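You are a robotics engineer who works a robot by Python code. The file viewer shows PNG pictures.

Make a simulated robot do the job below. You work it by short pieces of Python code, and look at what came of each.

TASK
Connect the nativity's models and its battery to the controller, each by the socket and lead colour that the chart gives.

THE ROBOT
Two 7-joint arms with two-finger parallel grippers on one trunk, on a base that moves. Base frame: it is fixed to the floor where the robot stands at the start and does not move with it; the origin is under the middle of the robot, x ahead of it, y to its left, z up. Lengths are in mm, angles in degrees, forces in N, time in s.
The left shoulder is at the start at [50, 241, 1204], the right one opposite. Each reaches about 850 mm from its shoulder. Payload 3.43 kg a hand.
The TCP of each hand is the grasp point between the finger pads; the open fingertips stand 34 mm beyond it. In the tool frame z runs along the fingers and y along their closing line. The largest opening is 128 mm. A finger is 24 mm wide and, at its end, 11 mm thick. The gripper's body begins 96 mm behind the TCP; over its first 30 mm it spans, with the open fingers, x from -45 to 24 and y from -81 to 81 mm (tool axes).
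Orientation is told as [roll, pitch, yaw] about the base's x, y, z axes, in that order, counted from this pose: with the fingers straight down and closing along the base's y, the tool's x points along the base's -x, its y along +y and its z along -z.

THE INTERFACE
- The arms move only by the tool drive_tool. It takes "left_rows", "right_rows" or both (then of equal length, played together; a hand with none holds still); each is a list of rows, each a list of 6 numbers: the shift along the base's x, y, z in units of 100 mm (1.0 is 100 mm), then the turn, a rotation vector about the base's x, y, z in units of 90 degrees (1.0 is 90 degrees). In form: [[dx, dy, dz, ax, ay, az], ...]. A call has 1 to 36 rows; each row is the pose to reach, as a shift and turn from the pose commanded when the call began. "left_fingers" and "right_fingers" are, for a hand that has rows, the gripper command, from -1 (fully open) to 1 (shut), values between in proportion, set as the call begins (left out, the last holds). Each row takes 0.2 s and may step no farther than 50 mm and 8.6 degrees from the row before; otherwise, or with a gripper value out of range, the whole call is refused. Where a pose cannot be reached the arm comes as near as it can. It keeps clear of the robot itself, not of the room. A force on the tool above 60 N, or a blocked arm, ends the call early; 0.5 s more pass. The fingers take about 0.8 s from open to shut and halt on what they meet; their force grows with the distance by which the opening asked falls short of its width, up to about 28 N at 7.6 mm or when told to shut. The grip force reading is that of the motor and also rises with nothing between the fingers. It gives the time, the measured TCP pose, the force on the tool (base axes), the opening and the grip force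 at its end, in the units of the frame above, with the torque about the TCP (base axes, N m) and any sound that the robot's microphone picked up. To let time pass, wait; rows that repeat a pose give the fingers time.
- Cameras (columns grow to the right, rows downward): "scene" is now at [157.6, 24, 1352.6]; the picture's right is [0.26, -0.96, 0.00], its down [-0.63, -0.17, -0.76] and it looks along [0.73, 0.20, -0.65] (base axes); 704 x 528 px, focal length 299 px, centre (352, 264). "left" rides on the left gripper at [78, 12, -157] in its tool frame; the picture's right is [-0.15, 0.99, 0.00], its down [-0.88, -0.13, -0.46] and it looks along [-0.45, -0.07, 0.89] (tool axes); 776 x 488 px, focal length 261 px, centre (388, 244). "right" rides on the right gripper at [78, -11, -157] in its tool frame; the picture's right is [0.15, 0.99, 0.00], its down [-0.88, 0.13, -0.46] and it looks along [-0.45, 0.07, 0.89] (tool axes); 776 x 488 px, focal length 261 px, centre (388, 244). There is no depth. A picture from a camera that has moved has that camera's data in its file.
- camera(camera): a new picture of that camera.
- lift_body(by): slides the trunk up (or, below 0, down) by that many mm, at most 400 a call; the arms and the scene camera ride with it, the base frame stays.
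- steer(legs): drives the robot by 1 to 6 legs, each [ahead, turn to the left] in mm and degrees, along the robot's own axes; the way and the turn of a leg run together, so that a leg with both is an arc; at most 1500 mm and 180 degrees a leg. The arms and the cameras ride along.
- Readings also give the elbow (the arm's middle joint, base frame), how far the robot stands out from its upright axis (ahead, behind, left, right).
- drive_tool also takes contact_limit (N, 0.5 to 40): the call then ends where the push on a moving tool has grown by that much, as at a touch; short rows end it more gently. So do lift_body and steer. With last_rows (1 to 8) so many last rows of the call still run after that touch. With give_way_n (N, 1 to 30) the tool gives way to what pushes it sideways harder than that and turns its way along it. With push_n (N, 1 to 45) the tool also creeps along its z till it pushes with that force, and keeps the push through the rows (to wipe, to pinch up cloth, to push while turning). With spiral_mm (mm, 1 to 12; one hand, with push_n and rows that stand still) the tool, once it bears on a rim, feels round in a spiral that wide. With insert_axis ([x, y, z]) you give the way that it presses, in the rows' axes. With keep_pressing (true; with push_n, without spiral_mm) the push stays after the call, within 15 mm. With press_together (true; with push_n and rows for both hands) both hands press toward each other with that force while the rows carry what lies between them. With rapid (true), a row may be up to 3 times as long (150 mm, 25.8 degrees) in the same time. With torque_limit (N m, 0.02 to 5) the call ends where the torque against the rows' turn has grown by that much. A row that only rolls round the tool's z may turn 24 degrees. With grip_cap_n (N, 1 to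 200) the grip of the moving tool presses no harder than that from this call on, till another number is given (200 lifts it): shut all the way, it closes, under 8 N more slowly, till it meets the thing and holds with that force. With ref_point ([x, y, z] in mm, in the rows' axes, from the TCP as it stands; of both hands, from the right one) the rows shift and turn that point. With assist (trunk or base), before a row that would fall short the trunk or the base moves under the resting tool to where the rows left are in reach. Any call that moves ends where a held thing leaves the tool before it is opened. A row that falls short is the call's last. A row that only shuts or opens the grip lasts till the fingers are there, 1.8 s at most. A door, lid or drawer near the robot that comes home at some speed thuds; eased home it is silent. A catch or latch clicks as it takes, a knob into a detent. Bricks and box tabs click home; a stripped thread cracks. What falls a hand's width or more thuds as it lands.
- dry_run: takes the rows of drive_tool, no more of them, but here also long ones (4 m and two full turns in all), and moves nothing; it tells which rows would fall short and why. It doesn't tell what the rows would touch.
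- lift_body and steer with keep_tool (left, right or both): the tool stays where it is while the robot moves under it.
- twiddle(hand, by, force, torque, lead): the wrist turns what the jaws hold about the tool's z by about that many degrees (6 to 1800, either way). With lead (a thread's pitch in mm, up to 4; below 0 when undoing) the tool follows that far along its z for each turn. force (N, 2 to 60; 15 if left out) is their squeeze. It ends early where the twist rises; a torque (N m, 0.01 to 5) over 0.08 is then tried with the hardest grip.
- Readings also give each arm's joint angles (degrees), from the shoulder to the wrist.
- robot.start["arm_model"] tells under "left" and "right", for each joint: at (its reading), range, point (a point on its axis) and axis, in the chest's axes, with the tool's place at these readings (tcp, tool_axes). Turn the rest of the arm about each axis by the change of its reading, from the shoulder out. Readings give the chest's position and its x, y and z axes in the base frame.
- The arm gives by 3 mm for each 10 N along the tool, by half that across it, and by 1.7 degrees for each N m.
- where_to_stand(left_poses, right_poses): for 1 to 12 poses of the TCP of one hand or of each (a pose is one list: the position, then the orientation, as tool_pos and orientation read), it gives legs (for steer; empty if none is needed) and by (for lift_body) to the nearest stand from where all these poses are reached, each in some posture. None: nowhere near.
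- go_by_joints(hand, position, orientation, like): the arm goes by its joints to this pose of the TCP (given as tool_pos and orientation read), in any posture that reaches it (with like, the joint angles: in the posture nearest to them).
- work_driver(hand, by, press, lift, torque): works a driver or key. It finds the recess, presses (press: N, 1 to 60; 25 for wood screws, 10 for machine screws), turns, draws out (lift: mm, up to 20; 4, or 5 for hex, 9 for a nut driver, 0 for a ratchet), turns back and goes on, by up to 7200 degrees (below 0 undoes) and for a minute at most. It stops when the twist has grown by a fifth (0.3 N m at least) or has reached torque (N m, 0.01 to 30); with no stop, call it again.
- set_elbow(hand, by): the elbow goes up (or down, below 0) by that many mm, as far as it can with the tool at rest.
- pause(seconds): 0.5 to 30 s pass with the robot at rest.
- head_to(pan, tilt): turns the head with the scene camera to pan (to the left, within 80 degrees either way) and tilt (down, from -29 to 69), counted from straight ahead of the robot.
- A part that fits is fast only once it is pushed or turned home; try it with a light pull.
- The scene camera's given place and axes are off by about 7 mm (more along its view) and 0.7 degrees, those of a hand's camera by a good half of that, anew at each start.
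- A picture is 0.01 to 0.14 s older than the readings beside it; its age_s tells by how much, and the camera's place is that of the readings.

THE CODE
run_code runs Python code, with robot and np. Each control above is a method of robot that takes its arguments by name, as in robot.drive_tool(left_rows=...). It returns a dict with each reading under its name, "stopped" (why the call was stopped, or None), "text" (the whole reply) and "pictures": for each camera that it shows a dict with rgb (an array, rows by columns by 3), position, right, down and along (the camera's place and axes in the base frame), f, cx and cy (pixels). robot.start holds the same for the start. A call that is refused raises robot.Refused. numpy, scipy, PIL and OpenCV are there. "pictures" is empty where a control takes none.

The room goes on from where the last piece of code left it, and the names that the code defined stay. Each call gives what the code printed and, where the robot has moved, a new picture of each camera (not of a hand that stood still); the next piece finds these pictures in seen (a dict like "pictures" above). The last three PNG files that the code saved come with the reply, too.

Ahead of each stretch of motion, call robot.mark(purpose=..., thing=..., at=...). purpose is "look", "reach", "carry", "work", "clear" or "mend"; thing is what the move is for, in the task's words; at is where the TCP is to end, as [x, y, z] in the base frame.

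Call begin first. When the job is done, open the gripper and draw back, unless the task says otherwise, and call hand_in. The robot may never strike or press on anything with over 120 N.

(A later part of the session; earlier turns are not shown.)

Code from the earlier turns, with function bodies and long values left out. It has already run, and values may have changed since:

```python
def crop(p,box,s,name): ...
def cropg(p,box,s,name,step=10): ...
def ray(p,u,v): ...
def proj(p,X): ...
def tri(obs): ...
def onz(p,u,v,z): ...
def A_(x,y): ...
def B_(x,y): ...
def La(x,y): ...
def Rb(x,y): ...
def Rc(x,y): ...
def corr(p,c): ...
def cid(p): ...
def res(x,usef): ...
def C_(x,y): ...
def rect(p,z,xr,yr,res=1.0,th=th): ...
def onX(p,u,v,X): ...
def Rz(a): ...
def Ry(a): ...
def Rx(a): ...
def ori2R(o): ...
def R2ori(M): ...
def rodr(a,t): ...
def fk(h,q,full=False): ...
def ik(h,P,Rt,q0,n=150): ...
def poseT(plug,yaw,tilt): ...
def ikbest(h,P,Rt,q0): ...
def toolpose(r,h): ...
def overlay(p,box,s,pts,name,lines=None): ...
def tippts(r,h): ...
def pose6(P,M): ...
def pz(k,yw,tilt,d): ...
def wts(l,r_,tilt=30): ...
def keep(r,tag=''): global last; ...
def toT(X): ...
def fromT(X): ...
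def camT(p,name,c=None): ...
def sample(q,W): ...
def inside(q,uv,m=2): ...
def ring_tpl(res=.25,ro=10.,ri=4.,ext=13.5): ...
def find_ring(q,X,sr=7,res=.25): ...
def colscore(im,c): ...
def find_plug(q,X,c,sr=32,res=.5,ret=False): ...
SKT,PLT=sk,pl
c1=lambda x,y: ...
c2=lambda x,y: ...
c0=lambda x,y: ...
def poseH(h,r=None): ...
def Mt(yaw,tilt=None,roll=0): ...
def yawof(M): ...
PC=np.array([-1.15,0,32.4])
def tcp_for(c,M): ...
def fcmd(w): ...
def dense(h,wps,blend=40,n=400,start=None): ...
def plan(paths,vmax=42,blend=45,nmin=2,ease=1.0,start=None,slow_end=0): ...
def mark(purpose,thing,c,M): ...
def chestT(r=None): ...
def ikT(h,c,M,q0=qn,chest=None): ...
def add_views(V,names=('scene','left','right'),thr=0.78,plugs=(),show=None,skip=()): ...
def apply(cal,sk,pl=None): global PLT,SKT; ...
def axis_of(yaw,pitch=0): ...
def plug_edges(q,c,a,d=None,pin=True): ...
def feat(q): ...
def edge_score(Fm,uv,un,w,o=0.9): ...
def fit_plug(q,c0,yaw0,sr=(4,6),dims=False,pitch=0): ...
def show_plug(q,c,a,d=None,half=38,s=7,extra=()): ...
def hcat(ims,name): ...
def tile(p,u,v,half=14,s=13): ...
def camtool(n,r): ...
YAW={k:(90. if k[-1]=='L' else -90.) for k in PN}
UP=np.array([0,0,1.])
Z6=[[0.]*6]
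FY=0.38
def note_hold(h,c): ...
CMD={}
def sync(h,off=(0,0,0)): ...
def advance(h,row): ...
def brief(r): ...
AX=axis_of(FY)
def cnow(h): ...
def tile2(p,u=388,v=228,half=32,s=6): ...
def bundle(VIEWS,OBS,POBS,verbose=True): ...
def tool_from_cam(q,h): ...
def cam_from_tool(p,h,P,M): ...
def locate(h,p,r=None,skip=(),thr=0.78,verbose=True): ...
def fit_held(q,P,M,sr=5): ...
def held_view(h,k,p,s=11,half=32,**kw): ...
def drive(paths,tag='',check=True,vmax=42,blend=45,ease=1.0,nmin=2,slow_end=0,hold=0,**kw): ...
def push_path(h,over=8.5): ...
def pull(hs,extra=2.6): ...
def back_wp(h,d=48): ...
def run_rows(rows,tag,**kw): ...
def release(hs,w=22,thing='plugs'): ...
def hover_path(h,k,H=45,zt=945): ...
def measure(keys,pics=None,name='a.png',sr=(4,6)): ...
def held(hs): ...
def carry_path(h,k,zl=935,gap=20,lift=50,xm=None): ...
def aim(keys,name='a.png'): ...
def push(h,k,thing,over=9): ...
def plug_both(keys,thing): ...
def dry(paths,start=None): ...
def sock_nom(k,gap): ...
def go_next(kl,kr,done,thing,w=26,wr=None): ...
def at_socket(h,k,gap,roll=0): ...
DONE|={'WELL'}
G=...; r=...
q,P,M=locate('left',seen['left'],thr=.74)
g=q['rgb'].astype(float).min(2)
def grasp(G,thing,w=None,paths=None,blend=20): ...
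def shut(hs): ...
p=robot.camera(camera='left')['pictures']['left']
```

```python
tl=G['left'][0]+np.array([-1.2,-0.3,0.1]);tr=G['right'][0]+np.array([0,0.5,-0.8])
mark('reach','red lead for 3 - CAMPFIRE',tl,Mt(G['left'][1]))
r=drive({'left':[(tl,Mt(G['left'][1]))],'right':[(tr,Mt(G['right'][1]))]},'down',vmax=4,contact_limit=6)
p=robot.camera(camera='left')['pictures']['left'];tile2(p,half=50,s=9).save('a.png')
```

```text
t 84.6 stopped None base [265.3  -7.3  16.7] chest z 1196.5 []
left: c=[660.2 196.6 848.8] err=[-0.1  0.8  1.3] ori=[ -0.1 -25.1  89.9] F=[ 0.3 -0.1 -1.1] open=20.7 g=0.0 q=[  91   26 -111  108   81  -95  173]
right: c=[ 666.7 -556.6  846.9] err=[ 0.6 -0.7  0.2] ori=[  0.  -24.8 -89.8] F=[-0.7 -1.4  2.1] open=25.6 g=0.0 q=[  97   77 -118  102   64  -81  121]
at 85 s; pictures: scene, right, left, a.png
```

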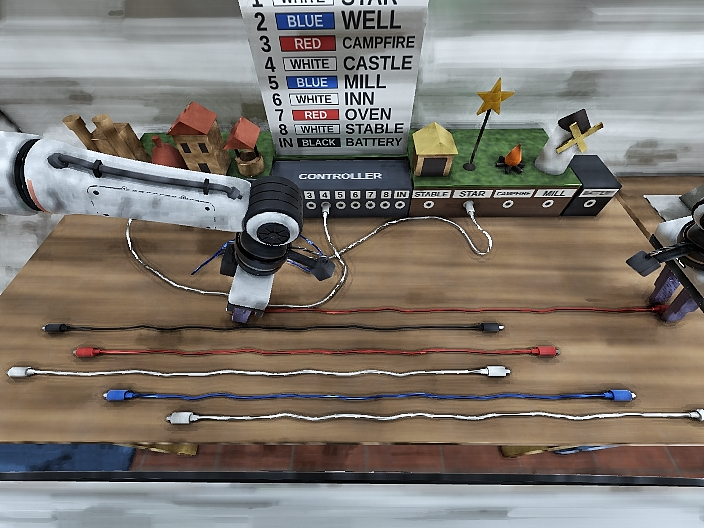

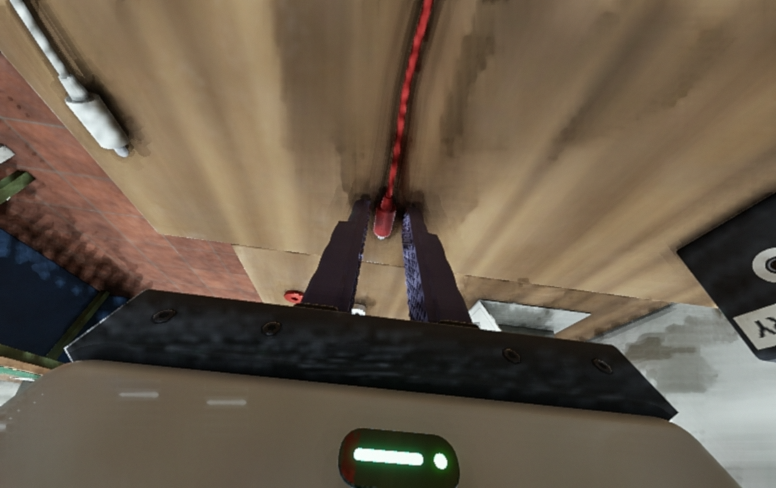

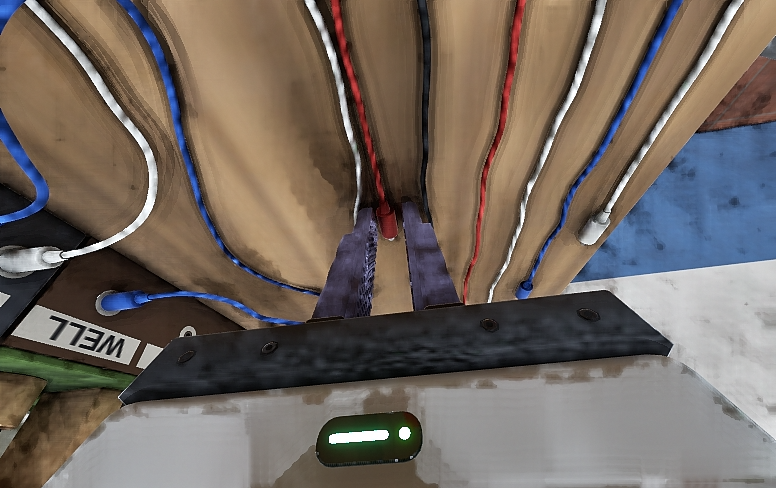

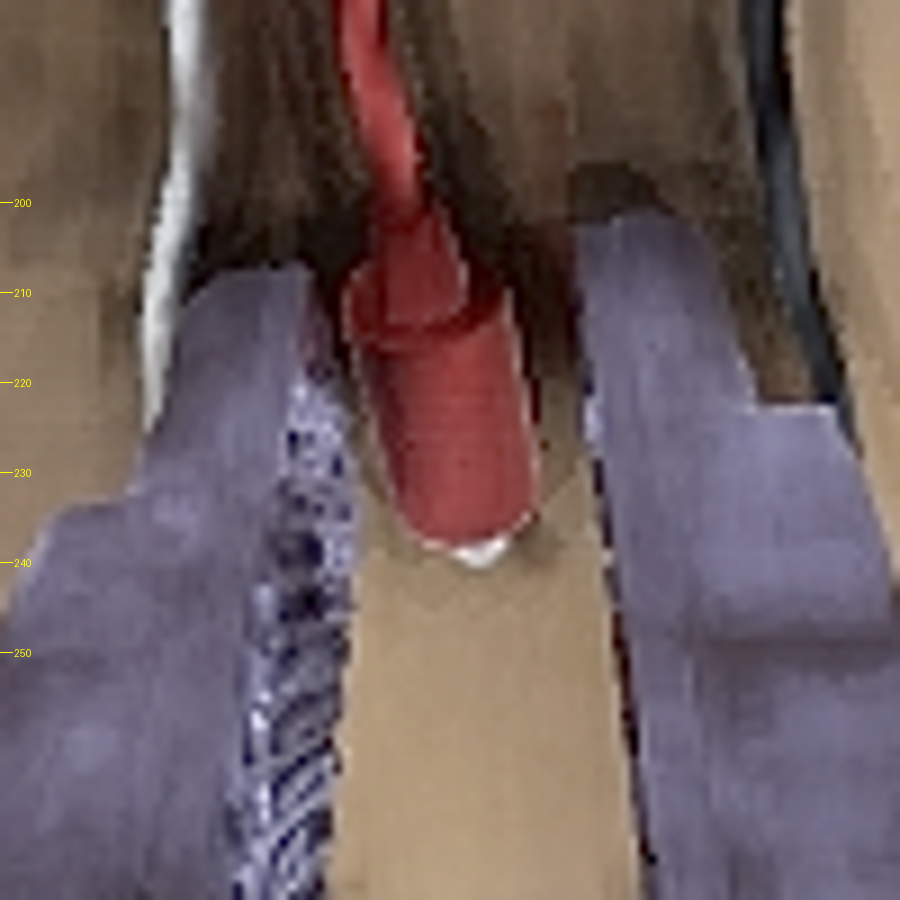

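```python
rows={'left_rows':[[0,0,-0.009,0,0,0]]*2,'right_rows':Z6*2}
r=run_rows(rows,'close',left_fingers=1,right_fingers=1)
r=held(['left','right'])
```

```text
t 85.6 stopped None base [265.3  -7.3  16.7] chest z 1196.4 []
left: c=[659.2 197.1 847.8] err=[-1.   1.3  1.2] ori=[ -0.2 -24.7  89.9] F=[-0.2  0.2 -0.3] open=13.0 g=28.0 q=[  91   27 -111  108   81  -95  173]
right: c=[ 666.6 -556.4  846.9] err=[ 0.5 -0.4  0.2] ori=[  0.  -24.9 -89.7] F=[-0.4  0.6  2.8] open=12.7 g=27.7 q=[  97   77 -118  102   64  -81  121]
left plug [659.7 197.1 847.5] hand c [659.7 196.  847.6] held [-2.1 -0.  32.9]
right plug [ 666.6 -555.3  847.5] hand c [ 666.6 -555.9  845.9] held [-1.3  0.  30.7]
at 86 s; pictures: scene, right, left, b.png
```

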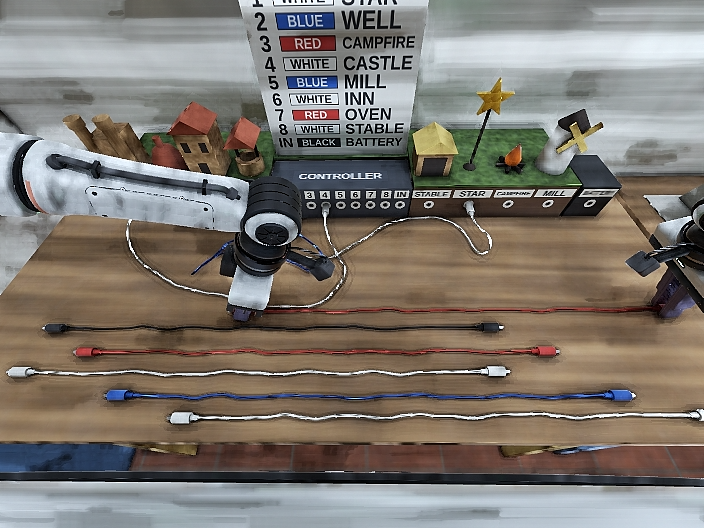

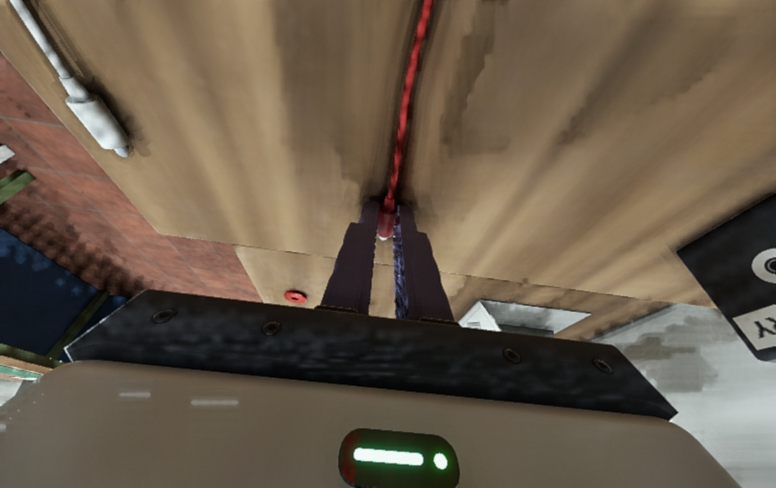

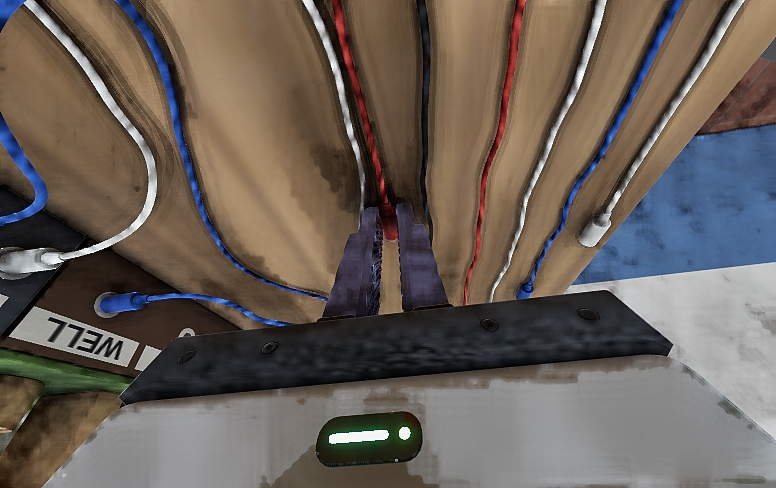

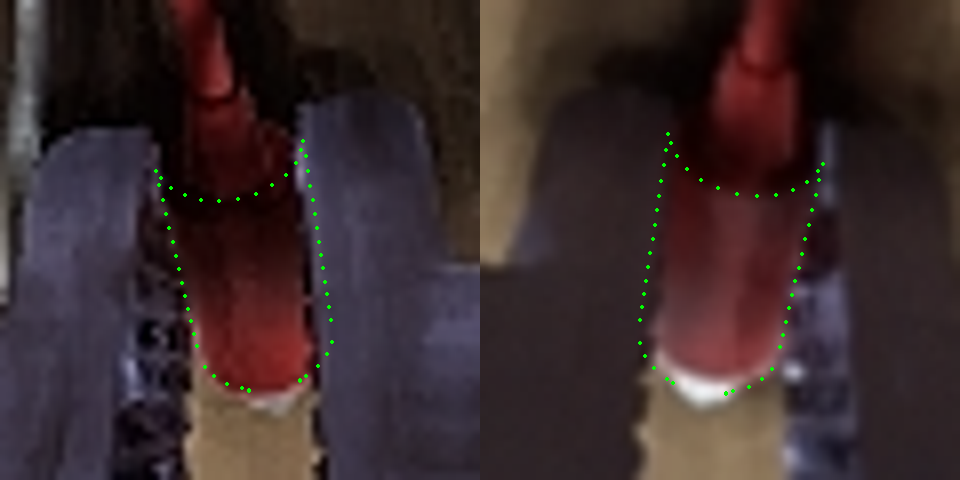

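```python
def carry_path(h,k,zl=950,gap=20,lift=65,xm=None,back=4,f=0.65):
    c=cnow(h);y0=yawof(CMD[h][1]);t=at_socket(h,k,gap);sg=1 if h=='left' else -1
    w1=c+[-back,-sg*10,lift];w3=t[0]+[-17,0,27];w2=(1-f)*w1+f*w3;w2[2]=zl;w2[0]=min(w2[0],815) if xm is None else xm
    return [(w1,Mt(y0-sg*3)),(w2,Mt(sg*33)),(w3,Mt(FY)),t]
pa={'left':carry_path('left','3'),'right':carry_path('right','CAMPFIRE')}
mark('carry','red lead to socket 3 and CAMPFIRE',*pa['left'][-1])
r=drive(pa,'carry r6',vmax=38,slow_end=1,blend=36)
if r: aim({'left':'3','right':'CAMPFIRE'})
```

```text
t 89.6 stopped None base [265.3  -7.3  16.7] chest z 1198.8 []
left: c=[862.4  87.5 879.5] err=[-0.   0.  -0.9] ori=[ -0.2 -24.9   0.5] F=[ 0.2  0.3 -0.2] open=13.0 g=27.7 q=[  93   23 -107   89   68  -65   74]
right: c=[ 867.7 -337.1  878.3] err=[ 0.5 -0.4 -0.4] ori=[  0.1 -25.1   0.5] F=[ 0.1 -0.1 -0.5] open=12.7 g=28.1 q=[  93   56 -108   92   73  -54   43]
 locate left ['OVEN', 'INN', '5', '6', '7', '8', 'IN', 'STABLE'] shift [ 0.08 -0.43  0.55  0.05 -0.01  0.09] res px 1.0
left 3 tip - socket [-10.8   0.4  -0.8] axis [1.    0.009 0.004]
 locate right ['6', '7', '8', 'IN', 'STABLE', 'MILL', 'BATTERY'] shift [ 0.86 -1.11 -0.81 -0.07  0.01 -0.02] res px 0.23
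right CAMPFIRE tip - socket [-9.2 -1.9 -1.3] axis [1.    0.009 0.005]
at 90 s; pictures: scene, right, left, a.png
```

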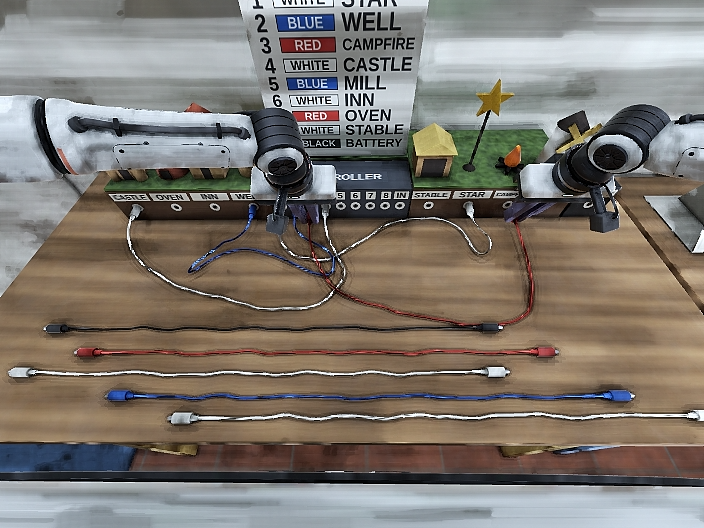

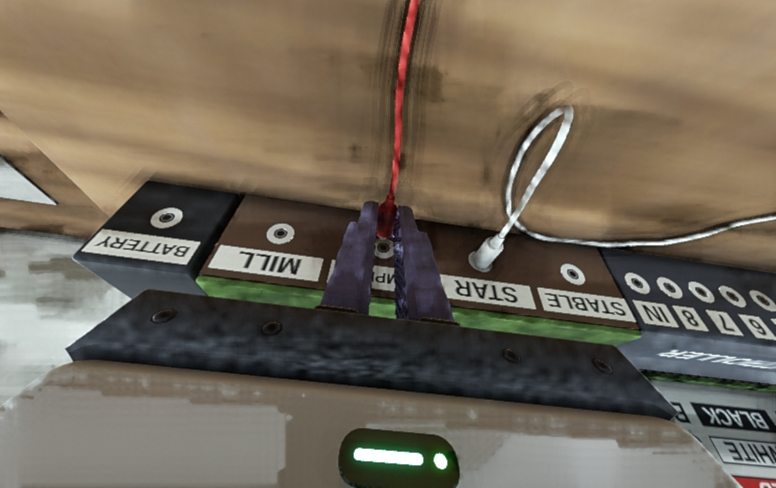

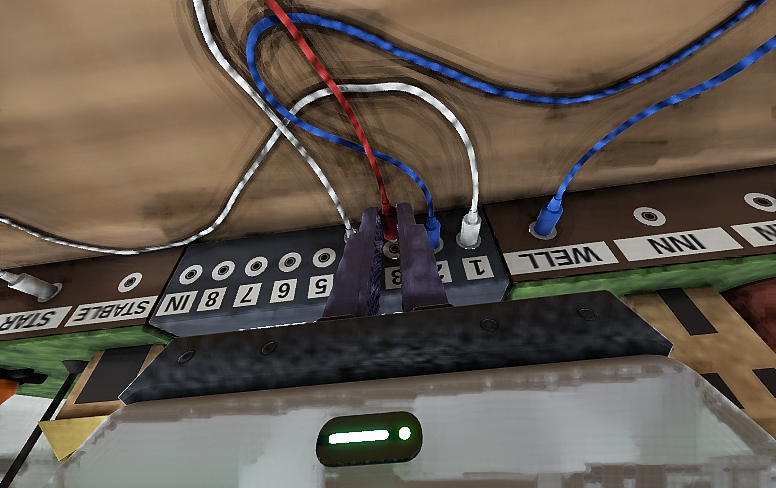

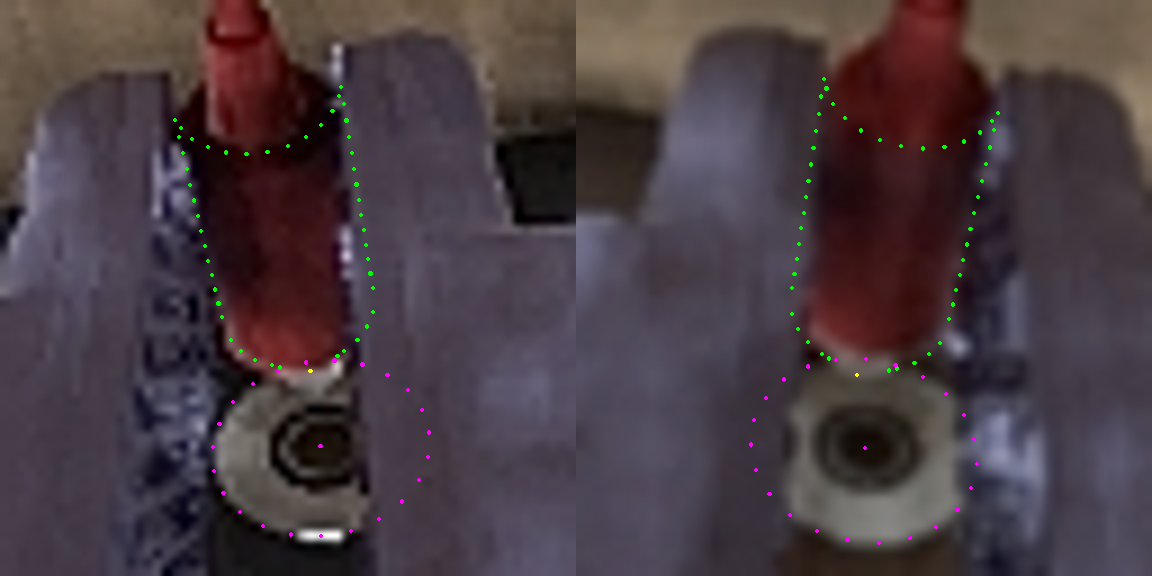

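```python
ok=plug_both({'left':'3','right':'CAMPFIRE'},'red lead')
ps=robot.camera(camera='scene')['pictures']['scene'];cropg(ps,(400,280,570,365),8,'b.png')
```

```text
t 91.8 stopped None base [265.1  -7.2  16.7] chest z 1201.2 ['heard: snap']
left: c=[882.9  87.1 881.2] err=[-8.8 -0.2  0. ] ori=[  0.1 -23.5   0.5] F=[-17.4   3.    1.4] open=13.0 g=28.0 q=[  92   20 -107   81   72  -64   69]
right: c=[ 867.7 -337.1  878.2] err=[ 0.5 -0.5 -0.6] ori=[  0.1 -25.2   0.5] F=[-1.  -0.4  0.2] open=12.7 g=28.6 q=[  93   56 -108   92   73  -54   43]
== 3 snap
t 93.8 stopped None base [265.2  -7.4  16.7] chest z 1200.7 ['heard: snap']
left: c=[882.9  87.1 881.2] err=[-8.8 -0.2 -0. ] ori=[  0.1 -23.6   0.5] F=[-14.4   2.8  -0.8] open=13.0 g=28.2 q=[  92   20 -107   81   72  -64   69]
right: c=[ 888.2 -336.3  879.7] err=[-6.6 -1.7 -0.3] ori=[ -0.3 -24.1   0.3] F=[-14.6  -0.7   2.9] open=12.7 g=28.1 q=[  92   52 -107   85   77  -55   40]
== CAMPFIRE snap
t 95.3 stopped None base [265.4  -7.3  16.7] chest z 1199.4 []
left: c=[882.2  88.6 881. ] err=[ 2.8  1.4 -0.2] ori=[ -0.1 -25.1   0.6] F=[ 6.3  0.5 -3. ] open=13.0 g=28.3 q=[  92   21 -107   84   69  -64   71]
right: c=[ 887.4 -336.   878.4] err=[ 2.8 -1.4 -1.6] ori=[ -0.2 -25.    0.4] F=[ 2.  -1.   0.4] open=12.7 g=28.3 q=[  92   53 -107   87   75  -54   41]
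left mean force [ 5.7  0.6 -3.1]
right mean force [ 0.8 -0.6 -0.3]
 locate left ['INN', '5', '6', '7', '8', 'IN', 'STABLE'] shift [ 0.45 -0.07 -1.51 -0.01  0.01  0.03] res px 0.13
left 3 tip - socket [ 9.4  0.1 -0.1] axis [1.    0.01  0.009]
 locate right ['6', '7', '8', 'IN', 'STABLE', 'MILL', 'BATTERY'] shift [ 0.31 -0.33  0.37 -0.06 -0.01  0.06] res px 0.54
right CAMPFIRE tip - socket [10.1 -0.2  0.7] axis [1.    0.008 0.003]
at 95 s; pictures: scene, right, left, a.png, b.png
```

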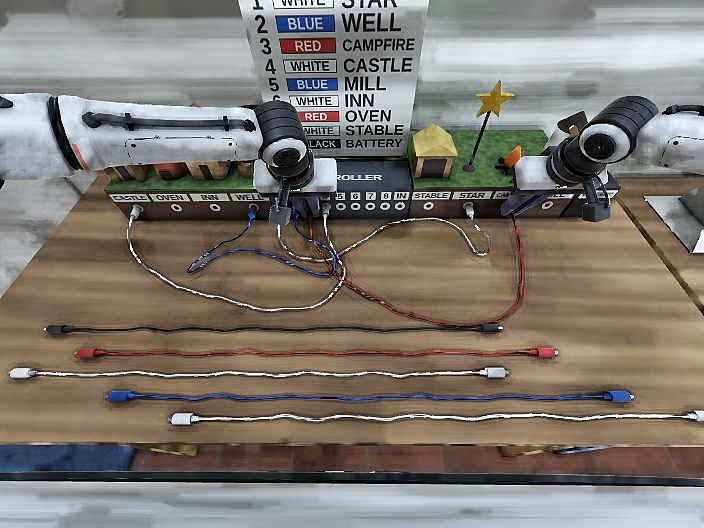

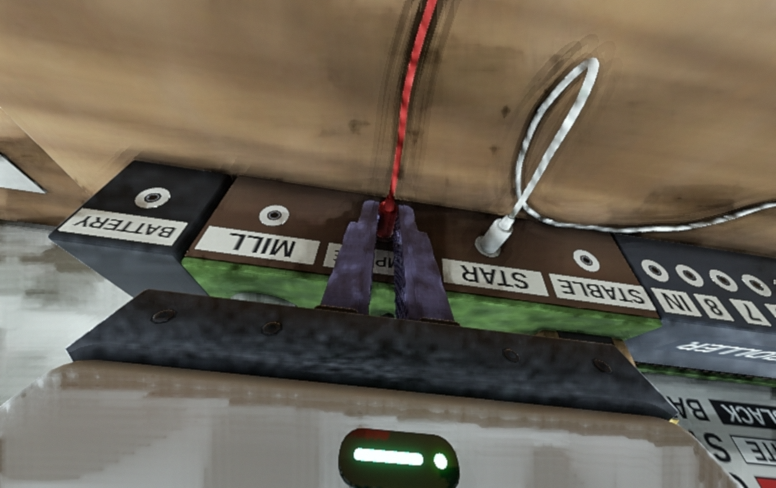

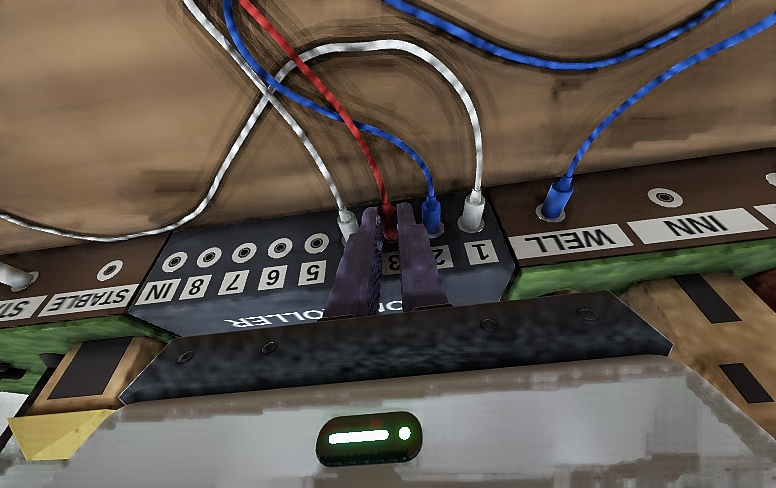

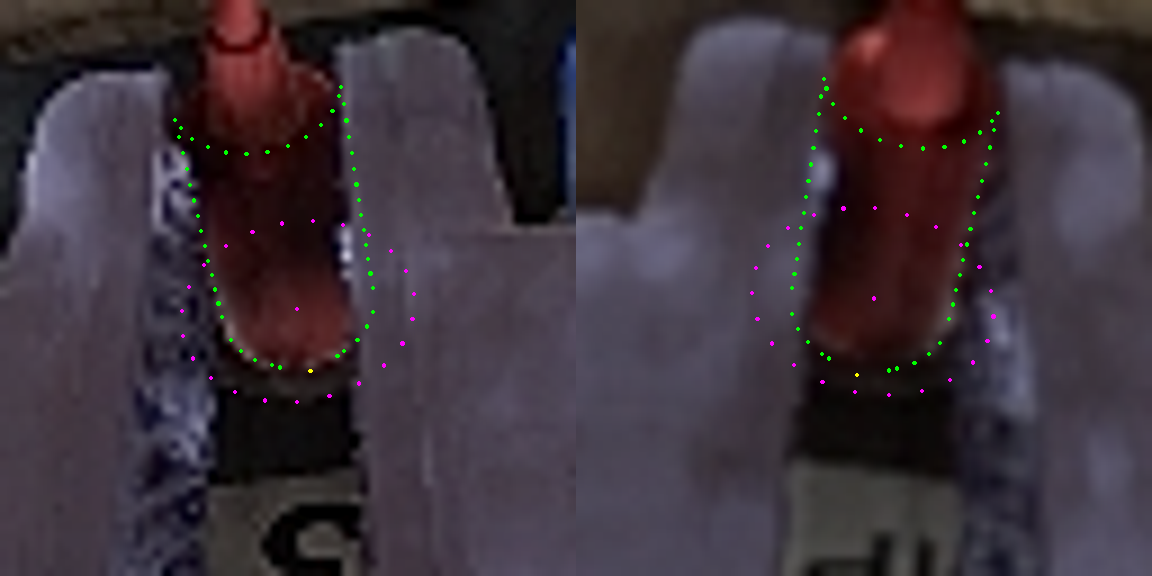

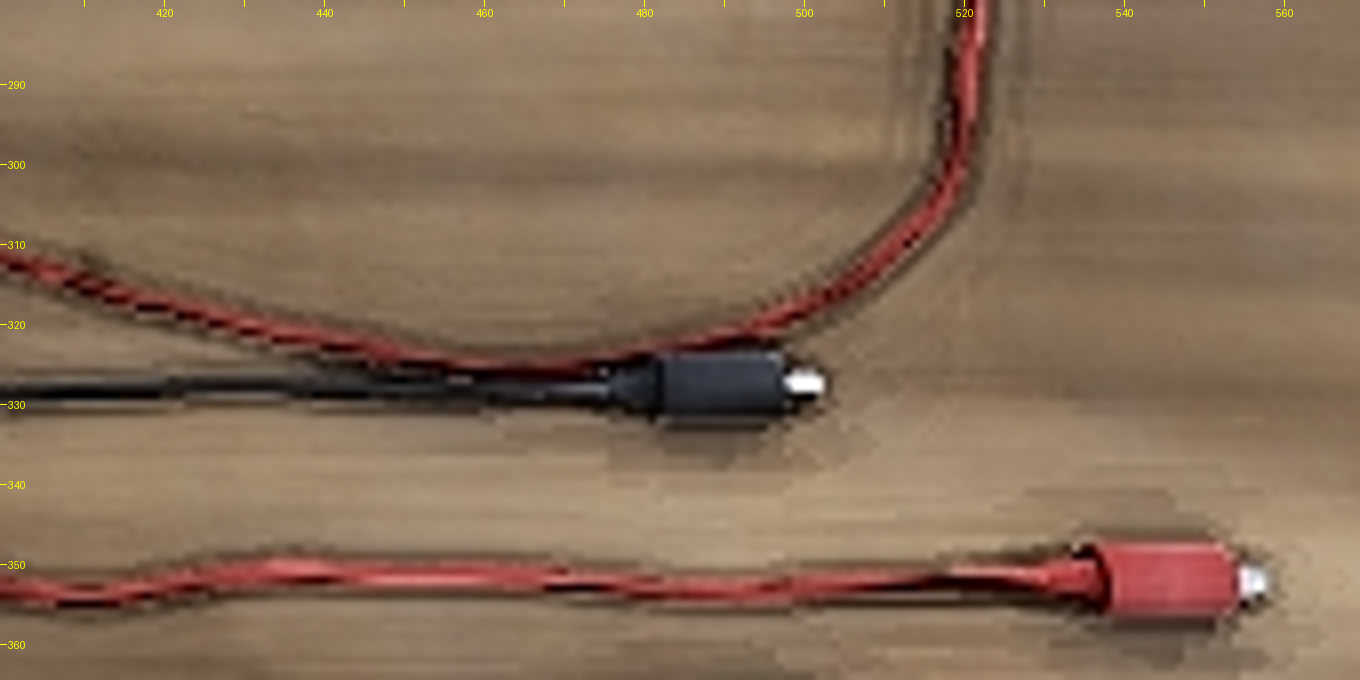

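```python
t=(cnow('right')-AX*2,CMD['right'][1]);mark('work','light pull on the plug in CAMPFIRE',*t)
r=drive({'right':[t]},'pull',vmax=3,check=False,hold=2);print(toT(r['right_mean force']).round(1))
aim({'right':'CAMPFIRE'})
def pull(hs,extra=None):
    paths={}
    for h in hs:
        P,M=poseH(h);e=(cnow(h)-(P+M@PC))@AX
        paths[h]=[(cnow(h)-AX*(e+{'left':2.8,'right':4.6}[h]),CMD[h][1])]
    mark('work','light pull on the plugs',*paths[hs[0]][0])
    r=drive(paths,'pull',vmax=5,check=False,hold=2)
    for h in hs: print(h,'mean force',toT(r[h+'_mean force']).round(1))
    return r
```

```text
t 96.1 stopped None base [265.3  -7.3  16.7] chest z 1199.3 []
left: c=[882.2  88.6 881. ] err=[ 2.8  1.4 -0.2] ori=[ -0.1 -25.1   0.6] F=[ 4.4  0.7 -2.7] open=13.0 g=28.6 q=[  92   21 -107   84   69  -64   72]
right: c=[ 887.5 -335.9  878.4] err=[ 4.8 -1.3 -1.6] ori=[ -0.  -25.6   0.3] F=[ 7.3 -0.4 -0.7] open=12.7 g=28.1 q=[  92   53 -107   88   74  -54   42]
[ 7.8 -0.5 -0.8]
 locate right ['6', '7', '8', 'IN', 'STABLE', 'MILL', 'BATTERY'] shift [-0.3  -0.84  0.19 -0.06  0.    0.09] res px 0.39
right CAMPFIRE tip - socket [10.1 -0.1  0.7] axis [1.    0.007 0.013]
at 96 s; pictures: scene, a.png
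```

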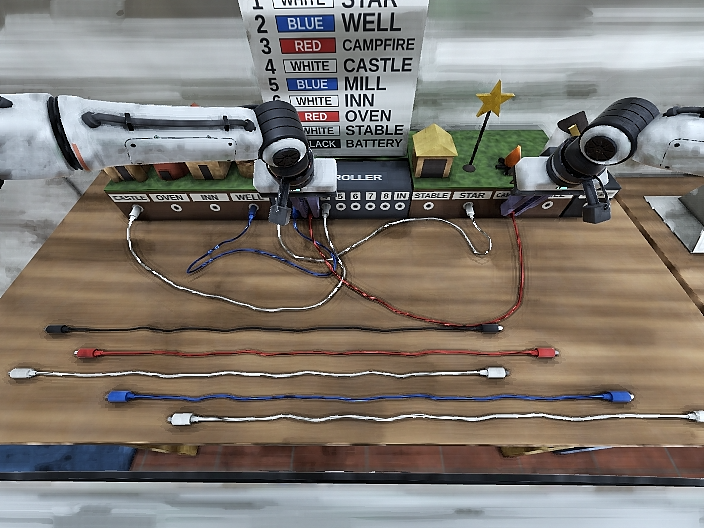

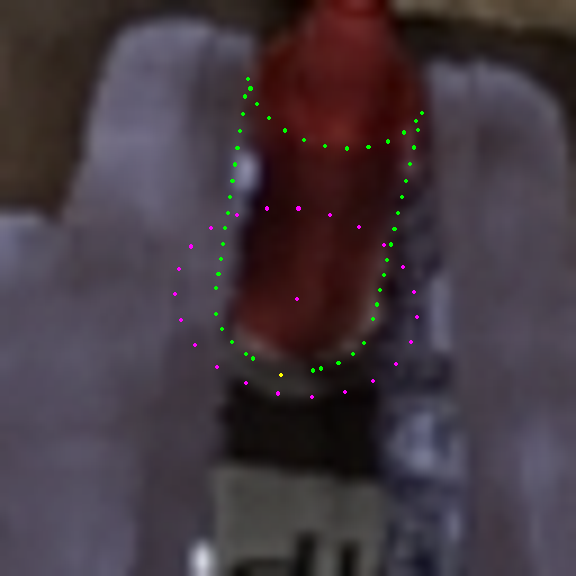

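```python
DONE|={'3','CAMPFIRE'}
def pull(hs,extra=None):
    paths={}
    for h in hs:
        P,M=poseH(h);e=(cnow(h)-(P+M@PC))@AX
        paths[h]=[(cnow(h)-AX*(e+{'left':3.0,'right':4.2}[h]),CMD[h][1])]
    mark('work','light pull on the plugs',*paths[hs[0]][0])
    r=drive(paths,'pull',vmax=5,check=False,hold=2)
    for h in hs: print(h,'mean force',toT(r[h+'_mean force']).round(1))
    return r
def hover_path(h,k,H=45,zt=955,off=(0,0,0)):
    c=PLT[k]+np.array(off);b=back_wp(h,55);yw=YAW[k];y0=yawof(b[1])
    mid=0.25*b[0]+0.75*c;mid[2]=zt
    return [b,(mid,Mt(y0+0.8*(yw-y0))),(c+UP*H,Mt(yw))]
def go_next(kl,kr,done,thing,w=26,wr=None,offl=(0,0,0),offr=(0,0,0)):
    pa={'left':hover_path('left',kl,off=offl),'right':hover_path('right',kr,off=offr)}
    t=robot.dry_run(**plan(pa,start=CMD))['text']
    if 'fall short' in t: print(t);return None
    mark('clear',done,*back_wp('left'))
    r=keep(robot.drive_tool(left_rows=Z6*2,right_rows=Z6*2,left_fingers=fcmd(w),right_fingers=fcmd(wr or w)),'open');brief(r)
    if r['left_opening']>18 and r['right_opening']>18:
        mark('reach',thing,*pa['left'][-1])
        r=drive(pa,'hover',vmax=40,blend=40)
        if r and not r['stopped']: return measure({'left':kl,'right':kr})
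G=go_next('k5L','k5R','red lead in 3 and CAMPFIRE','black lead for IN - BATTERY',w=21,wr=22,offr=(0,-25,0))
```

```text
t 98.0 stopped None base [265.3  -7.3  16.7] chest z 1199.5 []
left: c=[882.3  88.5 881. ] err=[ 2.9  1.3 -0.2] ori=[ -0.  -25.1   0.6] F=[ 0.9 -0.1  0.9] open=21.0 g=0.2 q=[  92   21 -107   84   69  -64   71]
right: c=[ 887.4 -335.9  878.2] err=[ 4.7 -1.3 -1.8] ori=[ -0.1 -25.6   0.3] F=[ 0.3 -0.3  0.5] open=21.8 g=0.1 q=[  92   53 -107   87   74  -54   42]
t 101.8 stopped None base [265.3  -7.3  16.7] chest z 1203.7 []
left: c=[623.5 512.4 891. ] err=[-2.4 -0.5 -1.5] ori=[  0.1 -24.9  89.9] F=[ 0.2 -0.5 -0.6] open=21.0 g=0.1 q=[  98   83 -112  116   64  -92  125]
right: c=[ 631.3 -263.9  891.9] err=[ 0.3 -1.2 -0.6] ori=[  0.2 -25.2 -89.9] F=[-0.5  0.2 -0.6] open=21.8 g=0.0 q=[  91   41 -104  121   79 -103  171]
left k5L [626.  514.3 847.5] yaw 90.3 score 39 moved [0.1 1.4 0. ] hand-cmd [-1.7 -0.1 -1. ]
right k5R [ 631.6 -239.7  847.5] yaw -89.8 score 39 moved [ 0.7 -2.   0. ] hand-cmd [ 0.8 -1.5 -0.3]
at 102 s; pictures: scene, right, left, a.png
```

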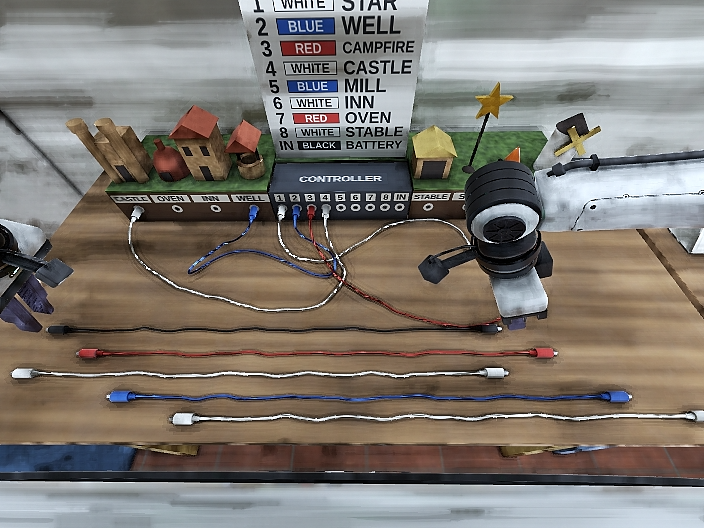

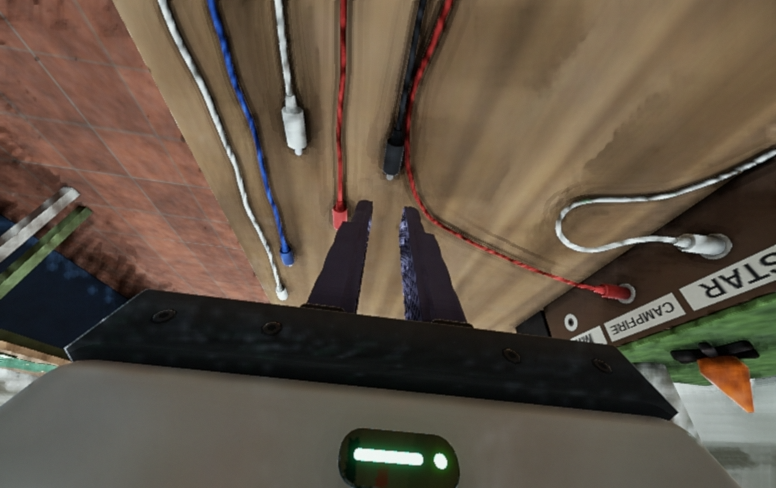

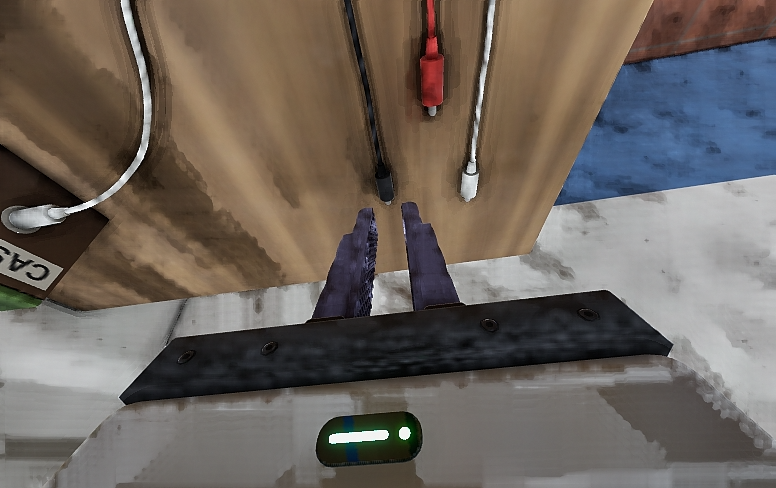

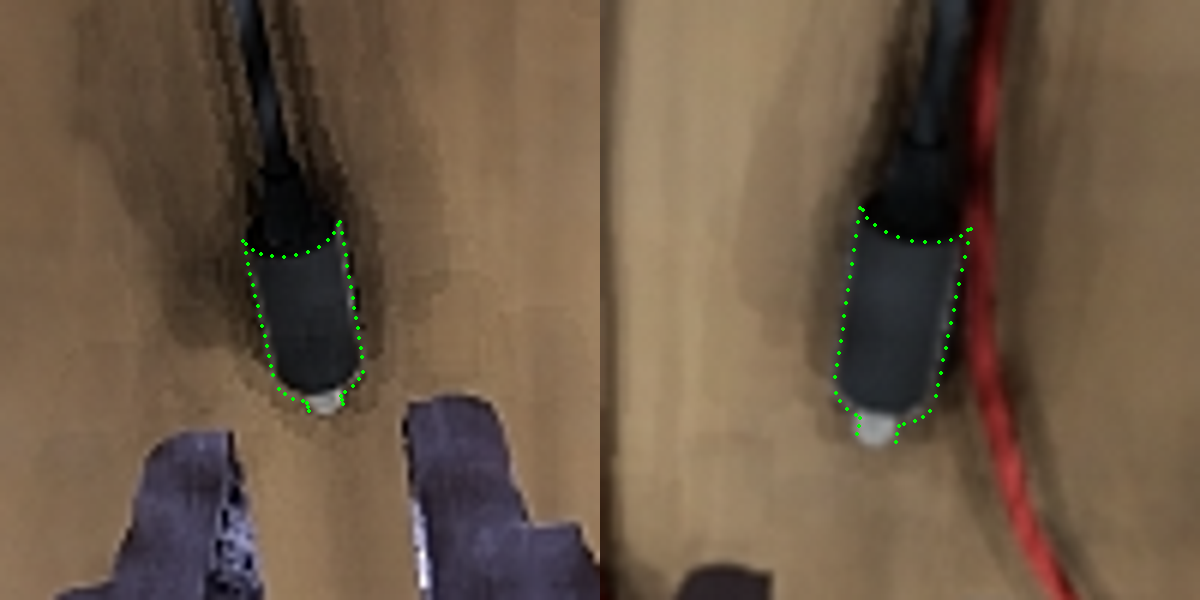

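```python
q,P,M=locate('right',seen['right'],thr=.74)
im=q['rgb'].astype(float);g=(im[...,0]-im[...,1])/(im[...,0]+im[...,1]+20)
for v in range(110,226,8):
    w=np.clip(g[v,400:445]-0.3,0,None);u=400+(w*np.arange(45)).sum()/max(w.sum(),1e-6);print(v,round(u,1),(onz(q,u,v,842.5)-G['right'][0]).round(1))
```

```text
110 408.3 [ 4.6 34.8 -5. ]
118 407.2 [ 5.  29.2 -5. ]
126 406.5 [ 5.6 23.3 -5. ]
134 406.7 [ 7.  17.3 -5. ]
142 406.3 [ 8.  10.9 -5. ]
150 406.4 [ 9.4  4.2 -5. ]
158 406.5 [10.8 -2.8 -5. ]
166 407.2 [ 12.9 -10.2  -5. ]
174 409.7 [ 16.6 -17.7  -5. ]
182 411.3 [ 19.7 -25.8  -5. ]
190 413.3 [ 23.4 -34.3  -5. ]
198 416.8 [ 28.7 -43.1  -5. ]
206 421.9 [ 35.8 -52.1  -5. ]
214 427.1 [ 43.5 -61.7  -5. ]
222 436.6 [ 55.9 -71.   -5. ]
at 102 s; pictures: none, as the robot has not moved
```

```python
def grasp(G,thing,w=None,paths=None,blend=20,lim=5):
    P_={}
    for h,(c,yw,off) in G.items():
        t=c-np.array([off[0]*.5,off[1]*.5,0])+UP*(-0.7)-axis_of(yw)*0.5
        P_[h]=[(t+np.array(d),Mt(yw)) for d in (paths[h] if paths else [(0,0,22),(0,0,0)])]
    h=list(G)[0];mark('reach',thing,*P_[h][-1])
    kw={h+'_fingers':fcmd(x) for h,x in (w or {}).items()}
    r=drive(P_,'down',vmax=10,blend=blend,contact_limit=lim,**kw)
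    if r is None or r['stopped']: return None
    return True
ok=grasp(G,'black lead for IN - BATTERY',w={'left':26},paths={'left':[(0,0,28),(0,0,20),(0,0,0)],'right':[(-1.2,-49,18),(-1.2,-49,0.9),(-0.5,1,0.5)]},blend=6,lim=7)
hcat([tile2(robot.camera(camera=h)['pictures'][h],half=50,s=7) for h in('left','right')],'a.png')
```

```text
resync left [ 0.1  0.2 -6.4]
resync right [-1.2 19.3 -0. ]
t 106.0 stopped stopped in row 11 (right hand): the force on the tool changed by as much as was asked; the commanded pose now lies on the row's line, as far along as the tool got base [265.3  -7.3  16.7] chest z 1202.2 ["stopped in row 11 (right hand): the force on the tool changed by as much as was asked; the commanded pose now lies on the row's line, as far along as the tool got"]
left: c=[626.7 513.5 853.2] err=[-0. -0.  0.] ori=[  0.1 -24.9  89.9] F=[ 0.1 -0.5 -0.3] open=25.5 g=0.0 q=[  93   81 -114  114   61  -86  128]
right: c=[ 632.  -257.   847.5] err=[0. 0. 0.] ori=[  0.1 -25.5 -89.8] F=[-1.4 -2.1  2.1] open=21.7 g=0.1 q=[  86   38 -108  118   74  -99  172]
at 106 s; pictures: scene, right, left, a.png
```

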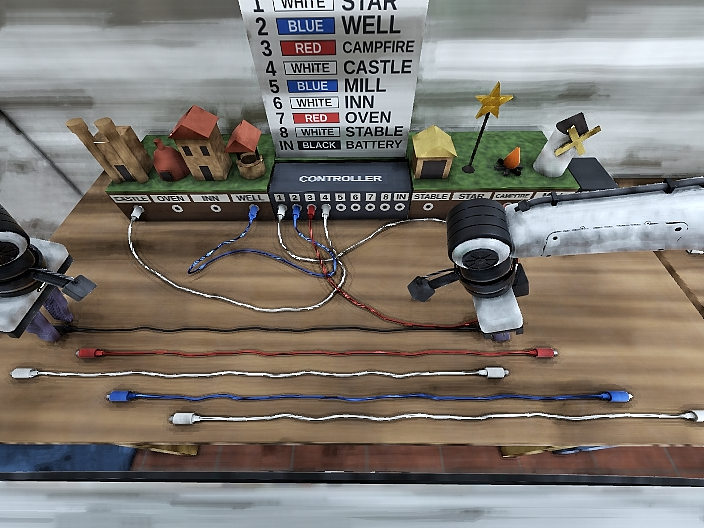

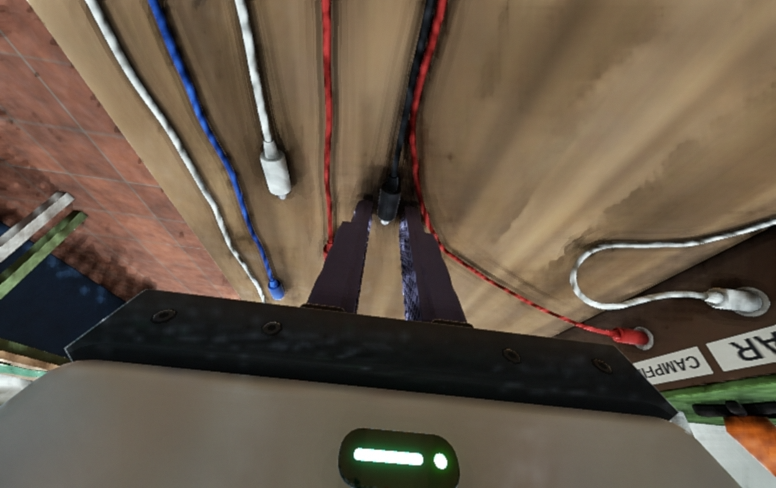

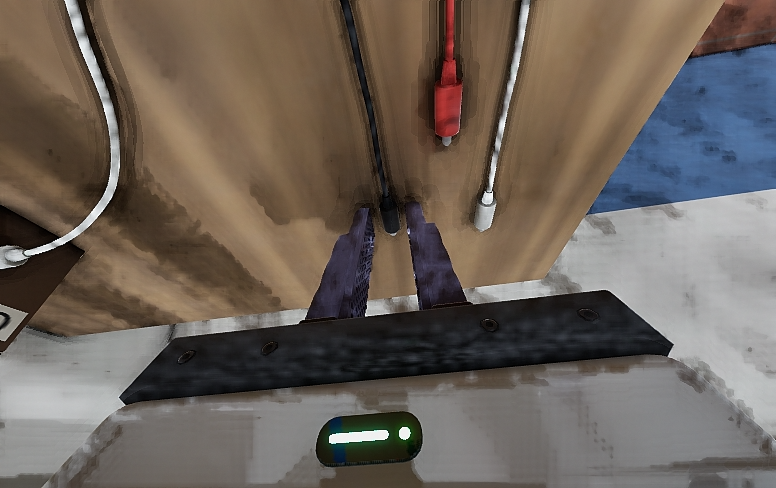

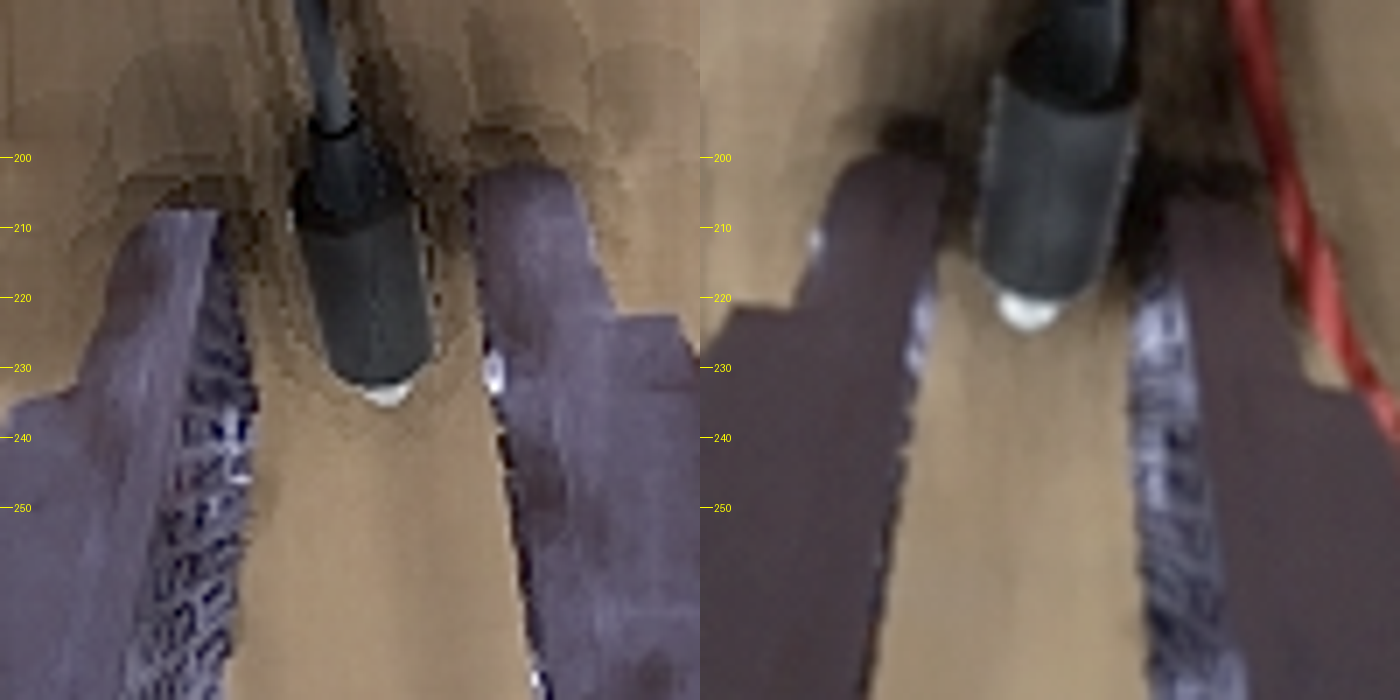

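```python
tl=G['left'][0]+np.array([0.2,-0.5,-0.8]);tr=G['right'][0]+np.array([-0.3,2.0,0.8])
mark('reach','black lead for IN - BATTERY',tr,Mt(G['right'][1]))
r=drive({'left':[(tl,Mt(G['left'][1]))],'right':[(tr,Mt(G['right'][1]))]},'down',vmax=5,contact_limit=7)
if not r['stopped']:
    hcat([tile2(robot.camera(camera=h)['pictures'][h],half=50,s=7) for h in('left','right')],'a.png')
```

```text
resync left [ 0.3 -0.7 -4.7]
resync right [-1.1 13.9  2.1]
t 107.2 stopped stopped in row 4 (right hand): the force on the tool changed by as much as was asked; the commanded pose now lies on the row's line, as far along as the tool got base [265.3  -7.3  16.7] chest z 1202.2 ["stopped in row 4 (right hand): the force on the tool changed by as much as was asked; the commanded pose now lies on the row's line, as far along as the tool got"]
left: c=[625.8 514.4 851.4] err=[-0.  0.  0.] ori=[  0.1 -24.9  90.4] F=[ 0.4  0.4 -0.4] open=25.5 g=0.1 q=[  93   81 -114  113   61  -86  128]
right: c=[ 632.5 -251.5  846.2] err=[ 0. -0.  0.] ori=[  0.1 -24.9 -89.8] F=[-0.4  0.  -0.1] open=21.8 g=0.1 q=[  85   38 -107  118   74  -99  172]
at 107 s; pictures: scene, right
```

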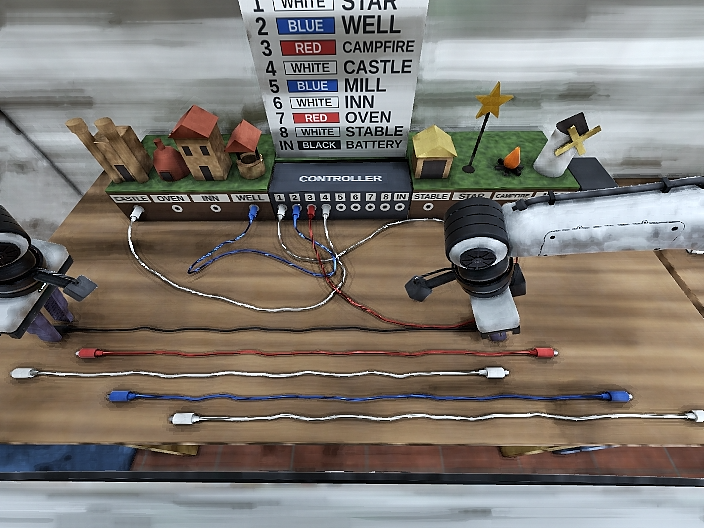

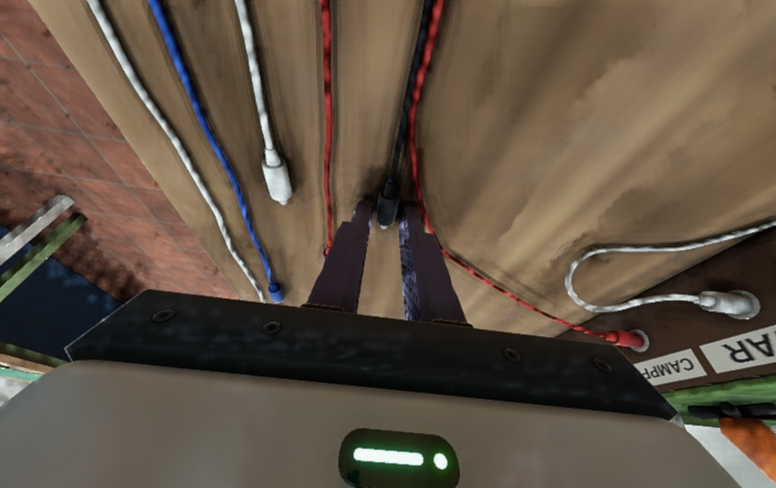

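```python
c=cnow('right');Mr=Mt(G['right'][1]);Ml=Mt(G['left'][1]);cl=cnow('left')
tr=G['right'][0]+np.array([0,1.5,0])
r=drive({'left':[(cl*.8+tl*.2,Ml),(cl*.3+tl*.7,Ml),(tl,Ml)],'right':[(c+[0,1.5,2.8],Mr),(tr+[0,-0.5,1.6],Mr),(tr+[0,0,-0.4],Mr)]},'down',vmax=4,blend=2,contact_limit=9)
hcat([tile2(robot.camera(camera=h)['pictures'][h],half=50,s=7) for h in('left','right')],'a.png')
for h in('left','right'):
    q,P,M=locate(h,robot.camera(camera=h)['pictures'][h],thr=.72);print(h,(P+M@PC).round(1))
```

```text
t 108.6 stopped None base [265.3  -7.3  16.7] chest z 1201.4 []
left: c=[626.4 514.1 847.1] err=[0.2 0.3 0.4] ori=[ -0.5 -24.9  90.6] F=[-0.5 -0.3 -0.5] open=25.5 g=0.0 q=[  92   81 -114  114   61  -85  129]
right: c=[ 632.3 -239.   849.2] err=[ 0.6 -0.8  2.2] ori=[  0.2 -25.1 -90. ] F=[-1.7 -1.8  5.4] open=21.6 g=0.1 q=[  81   36 -102  117   73 -103  173]
left [626.5 513.3 846.7]
right [ 631.5 -239.6  849. ]
at 109 s; pictures: scene, right, left, a.png
```

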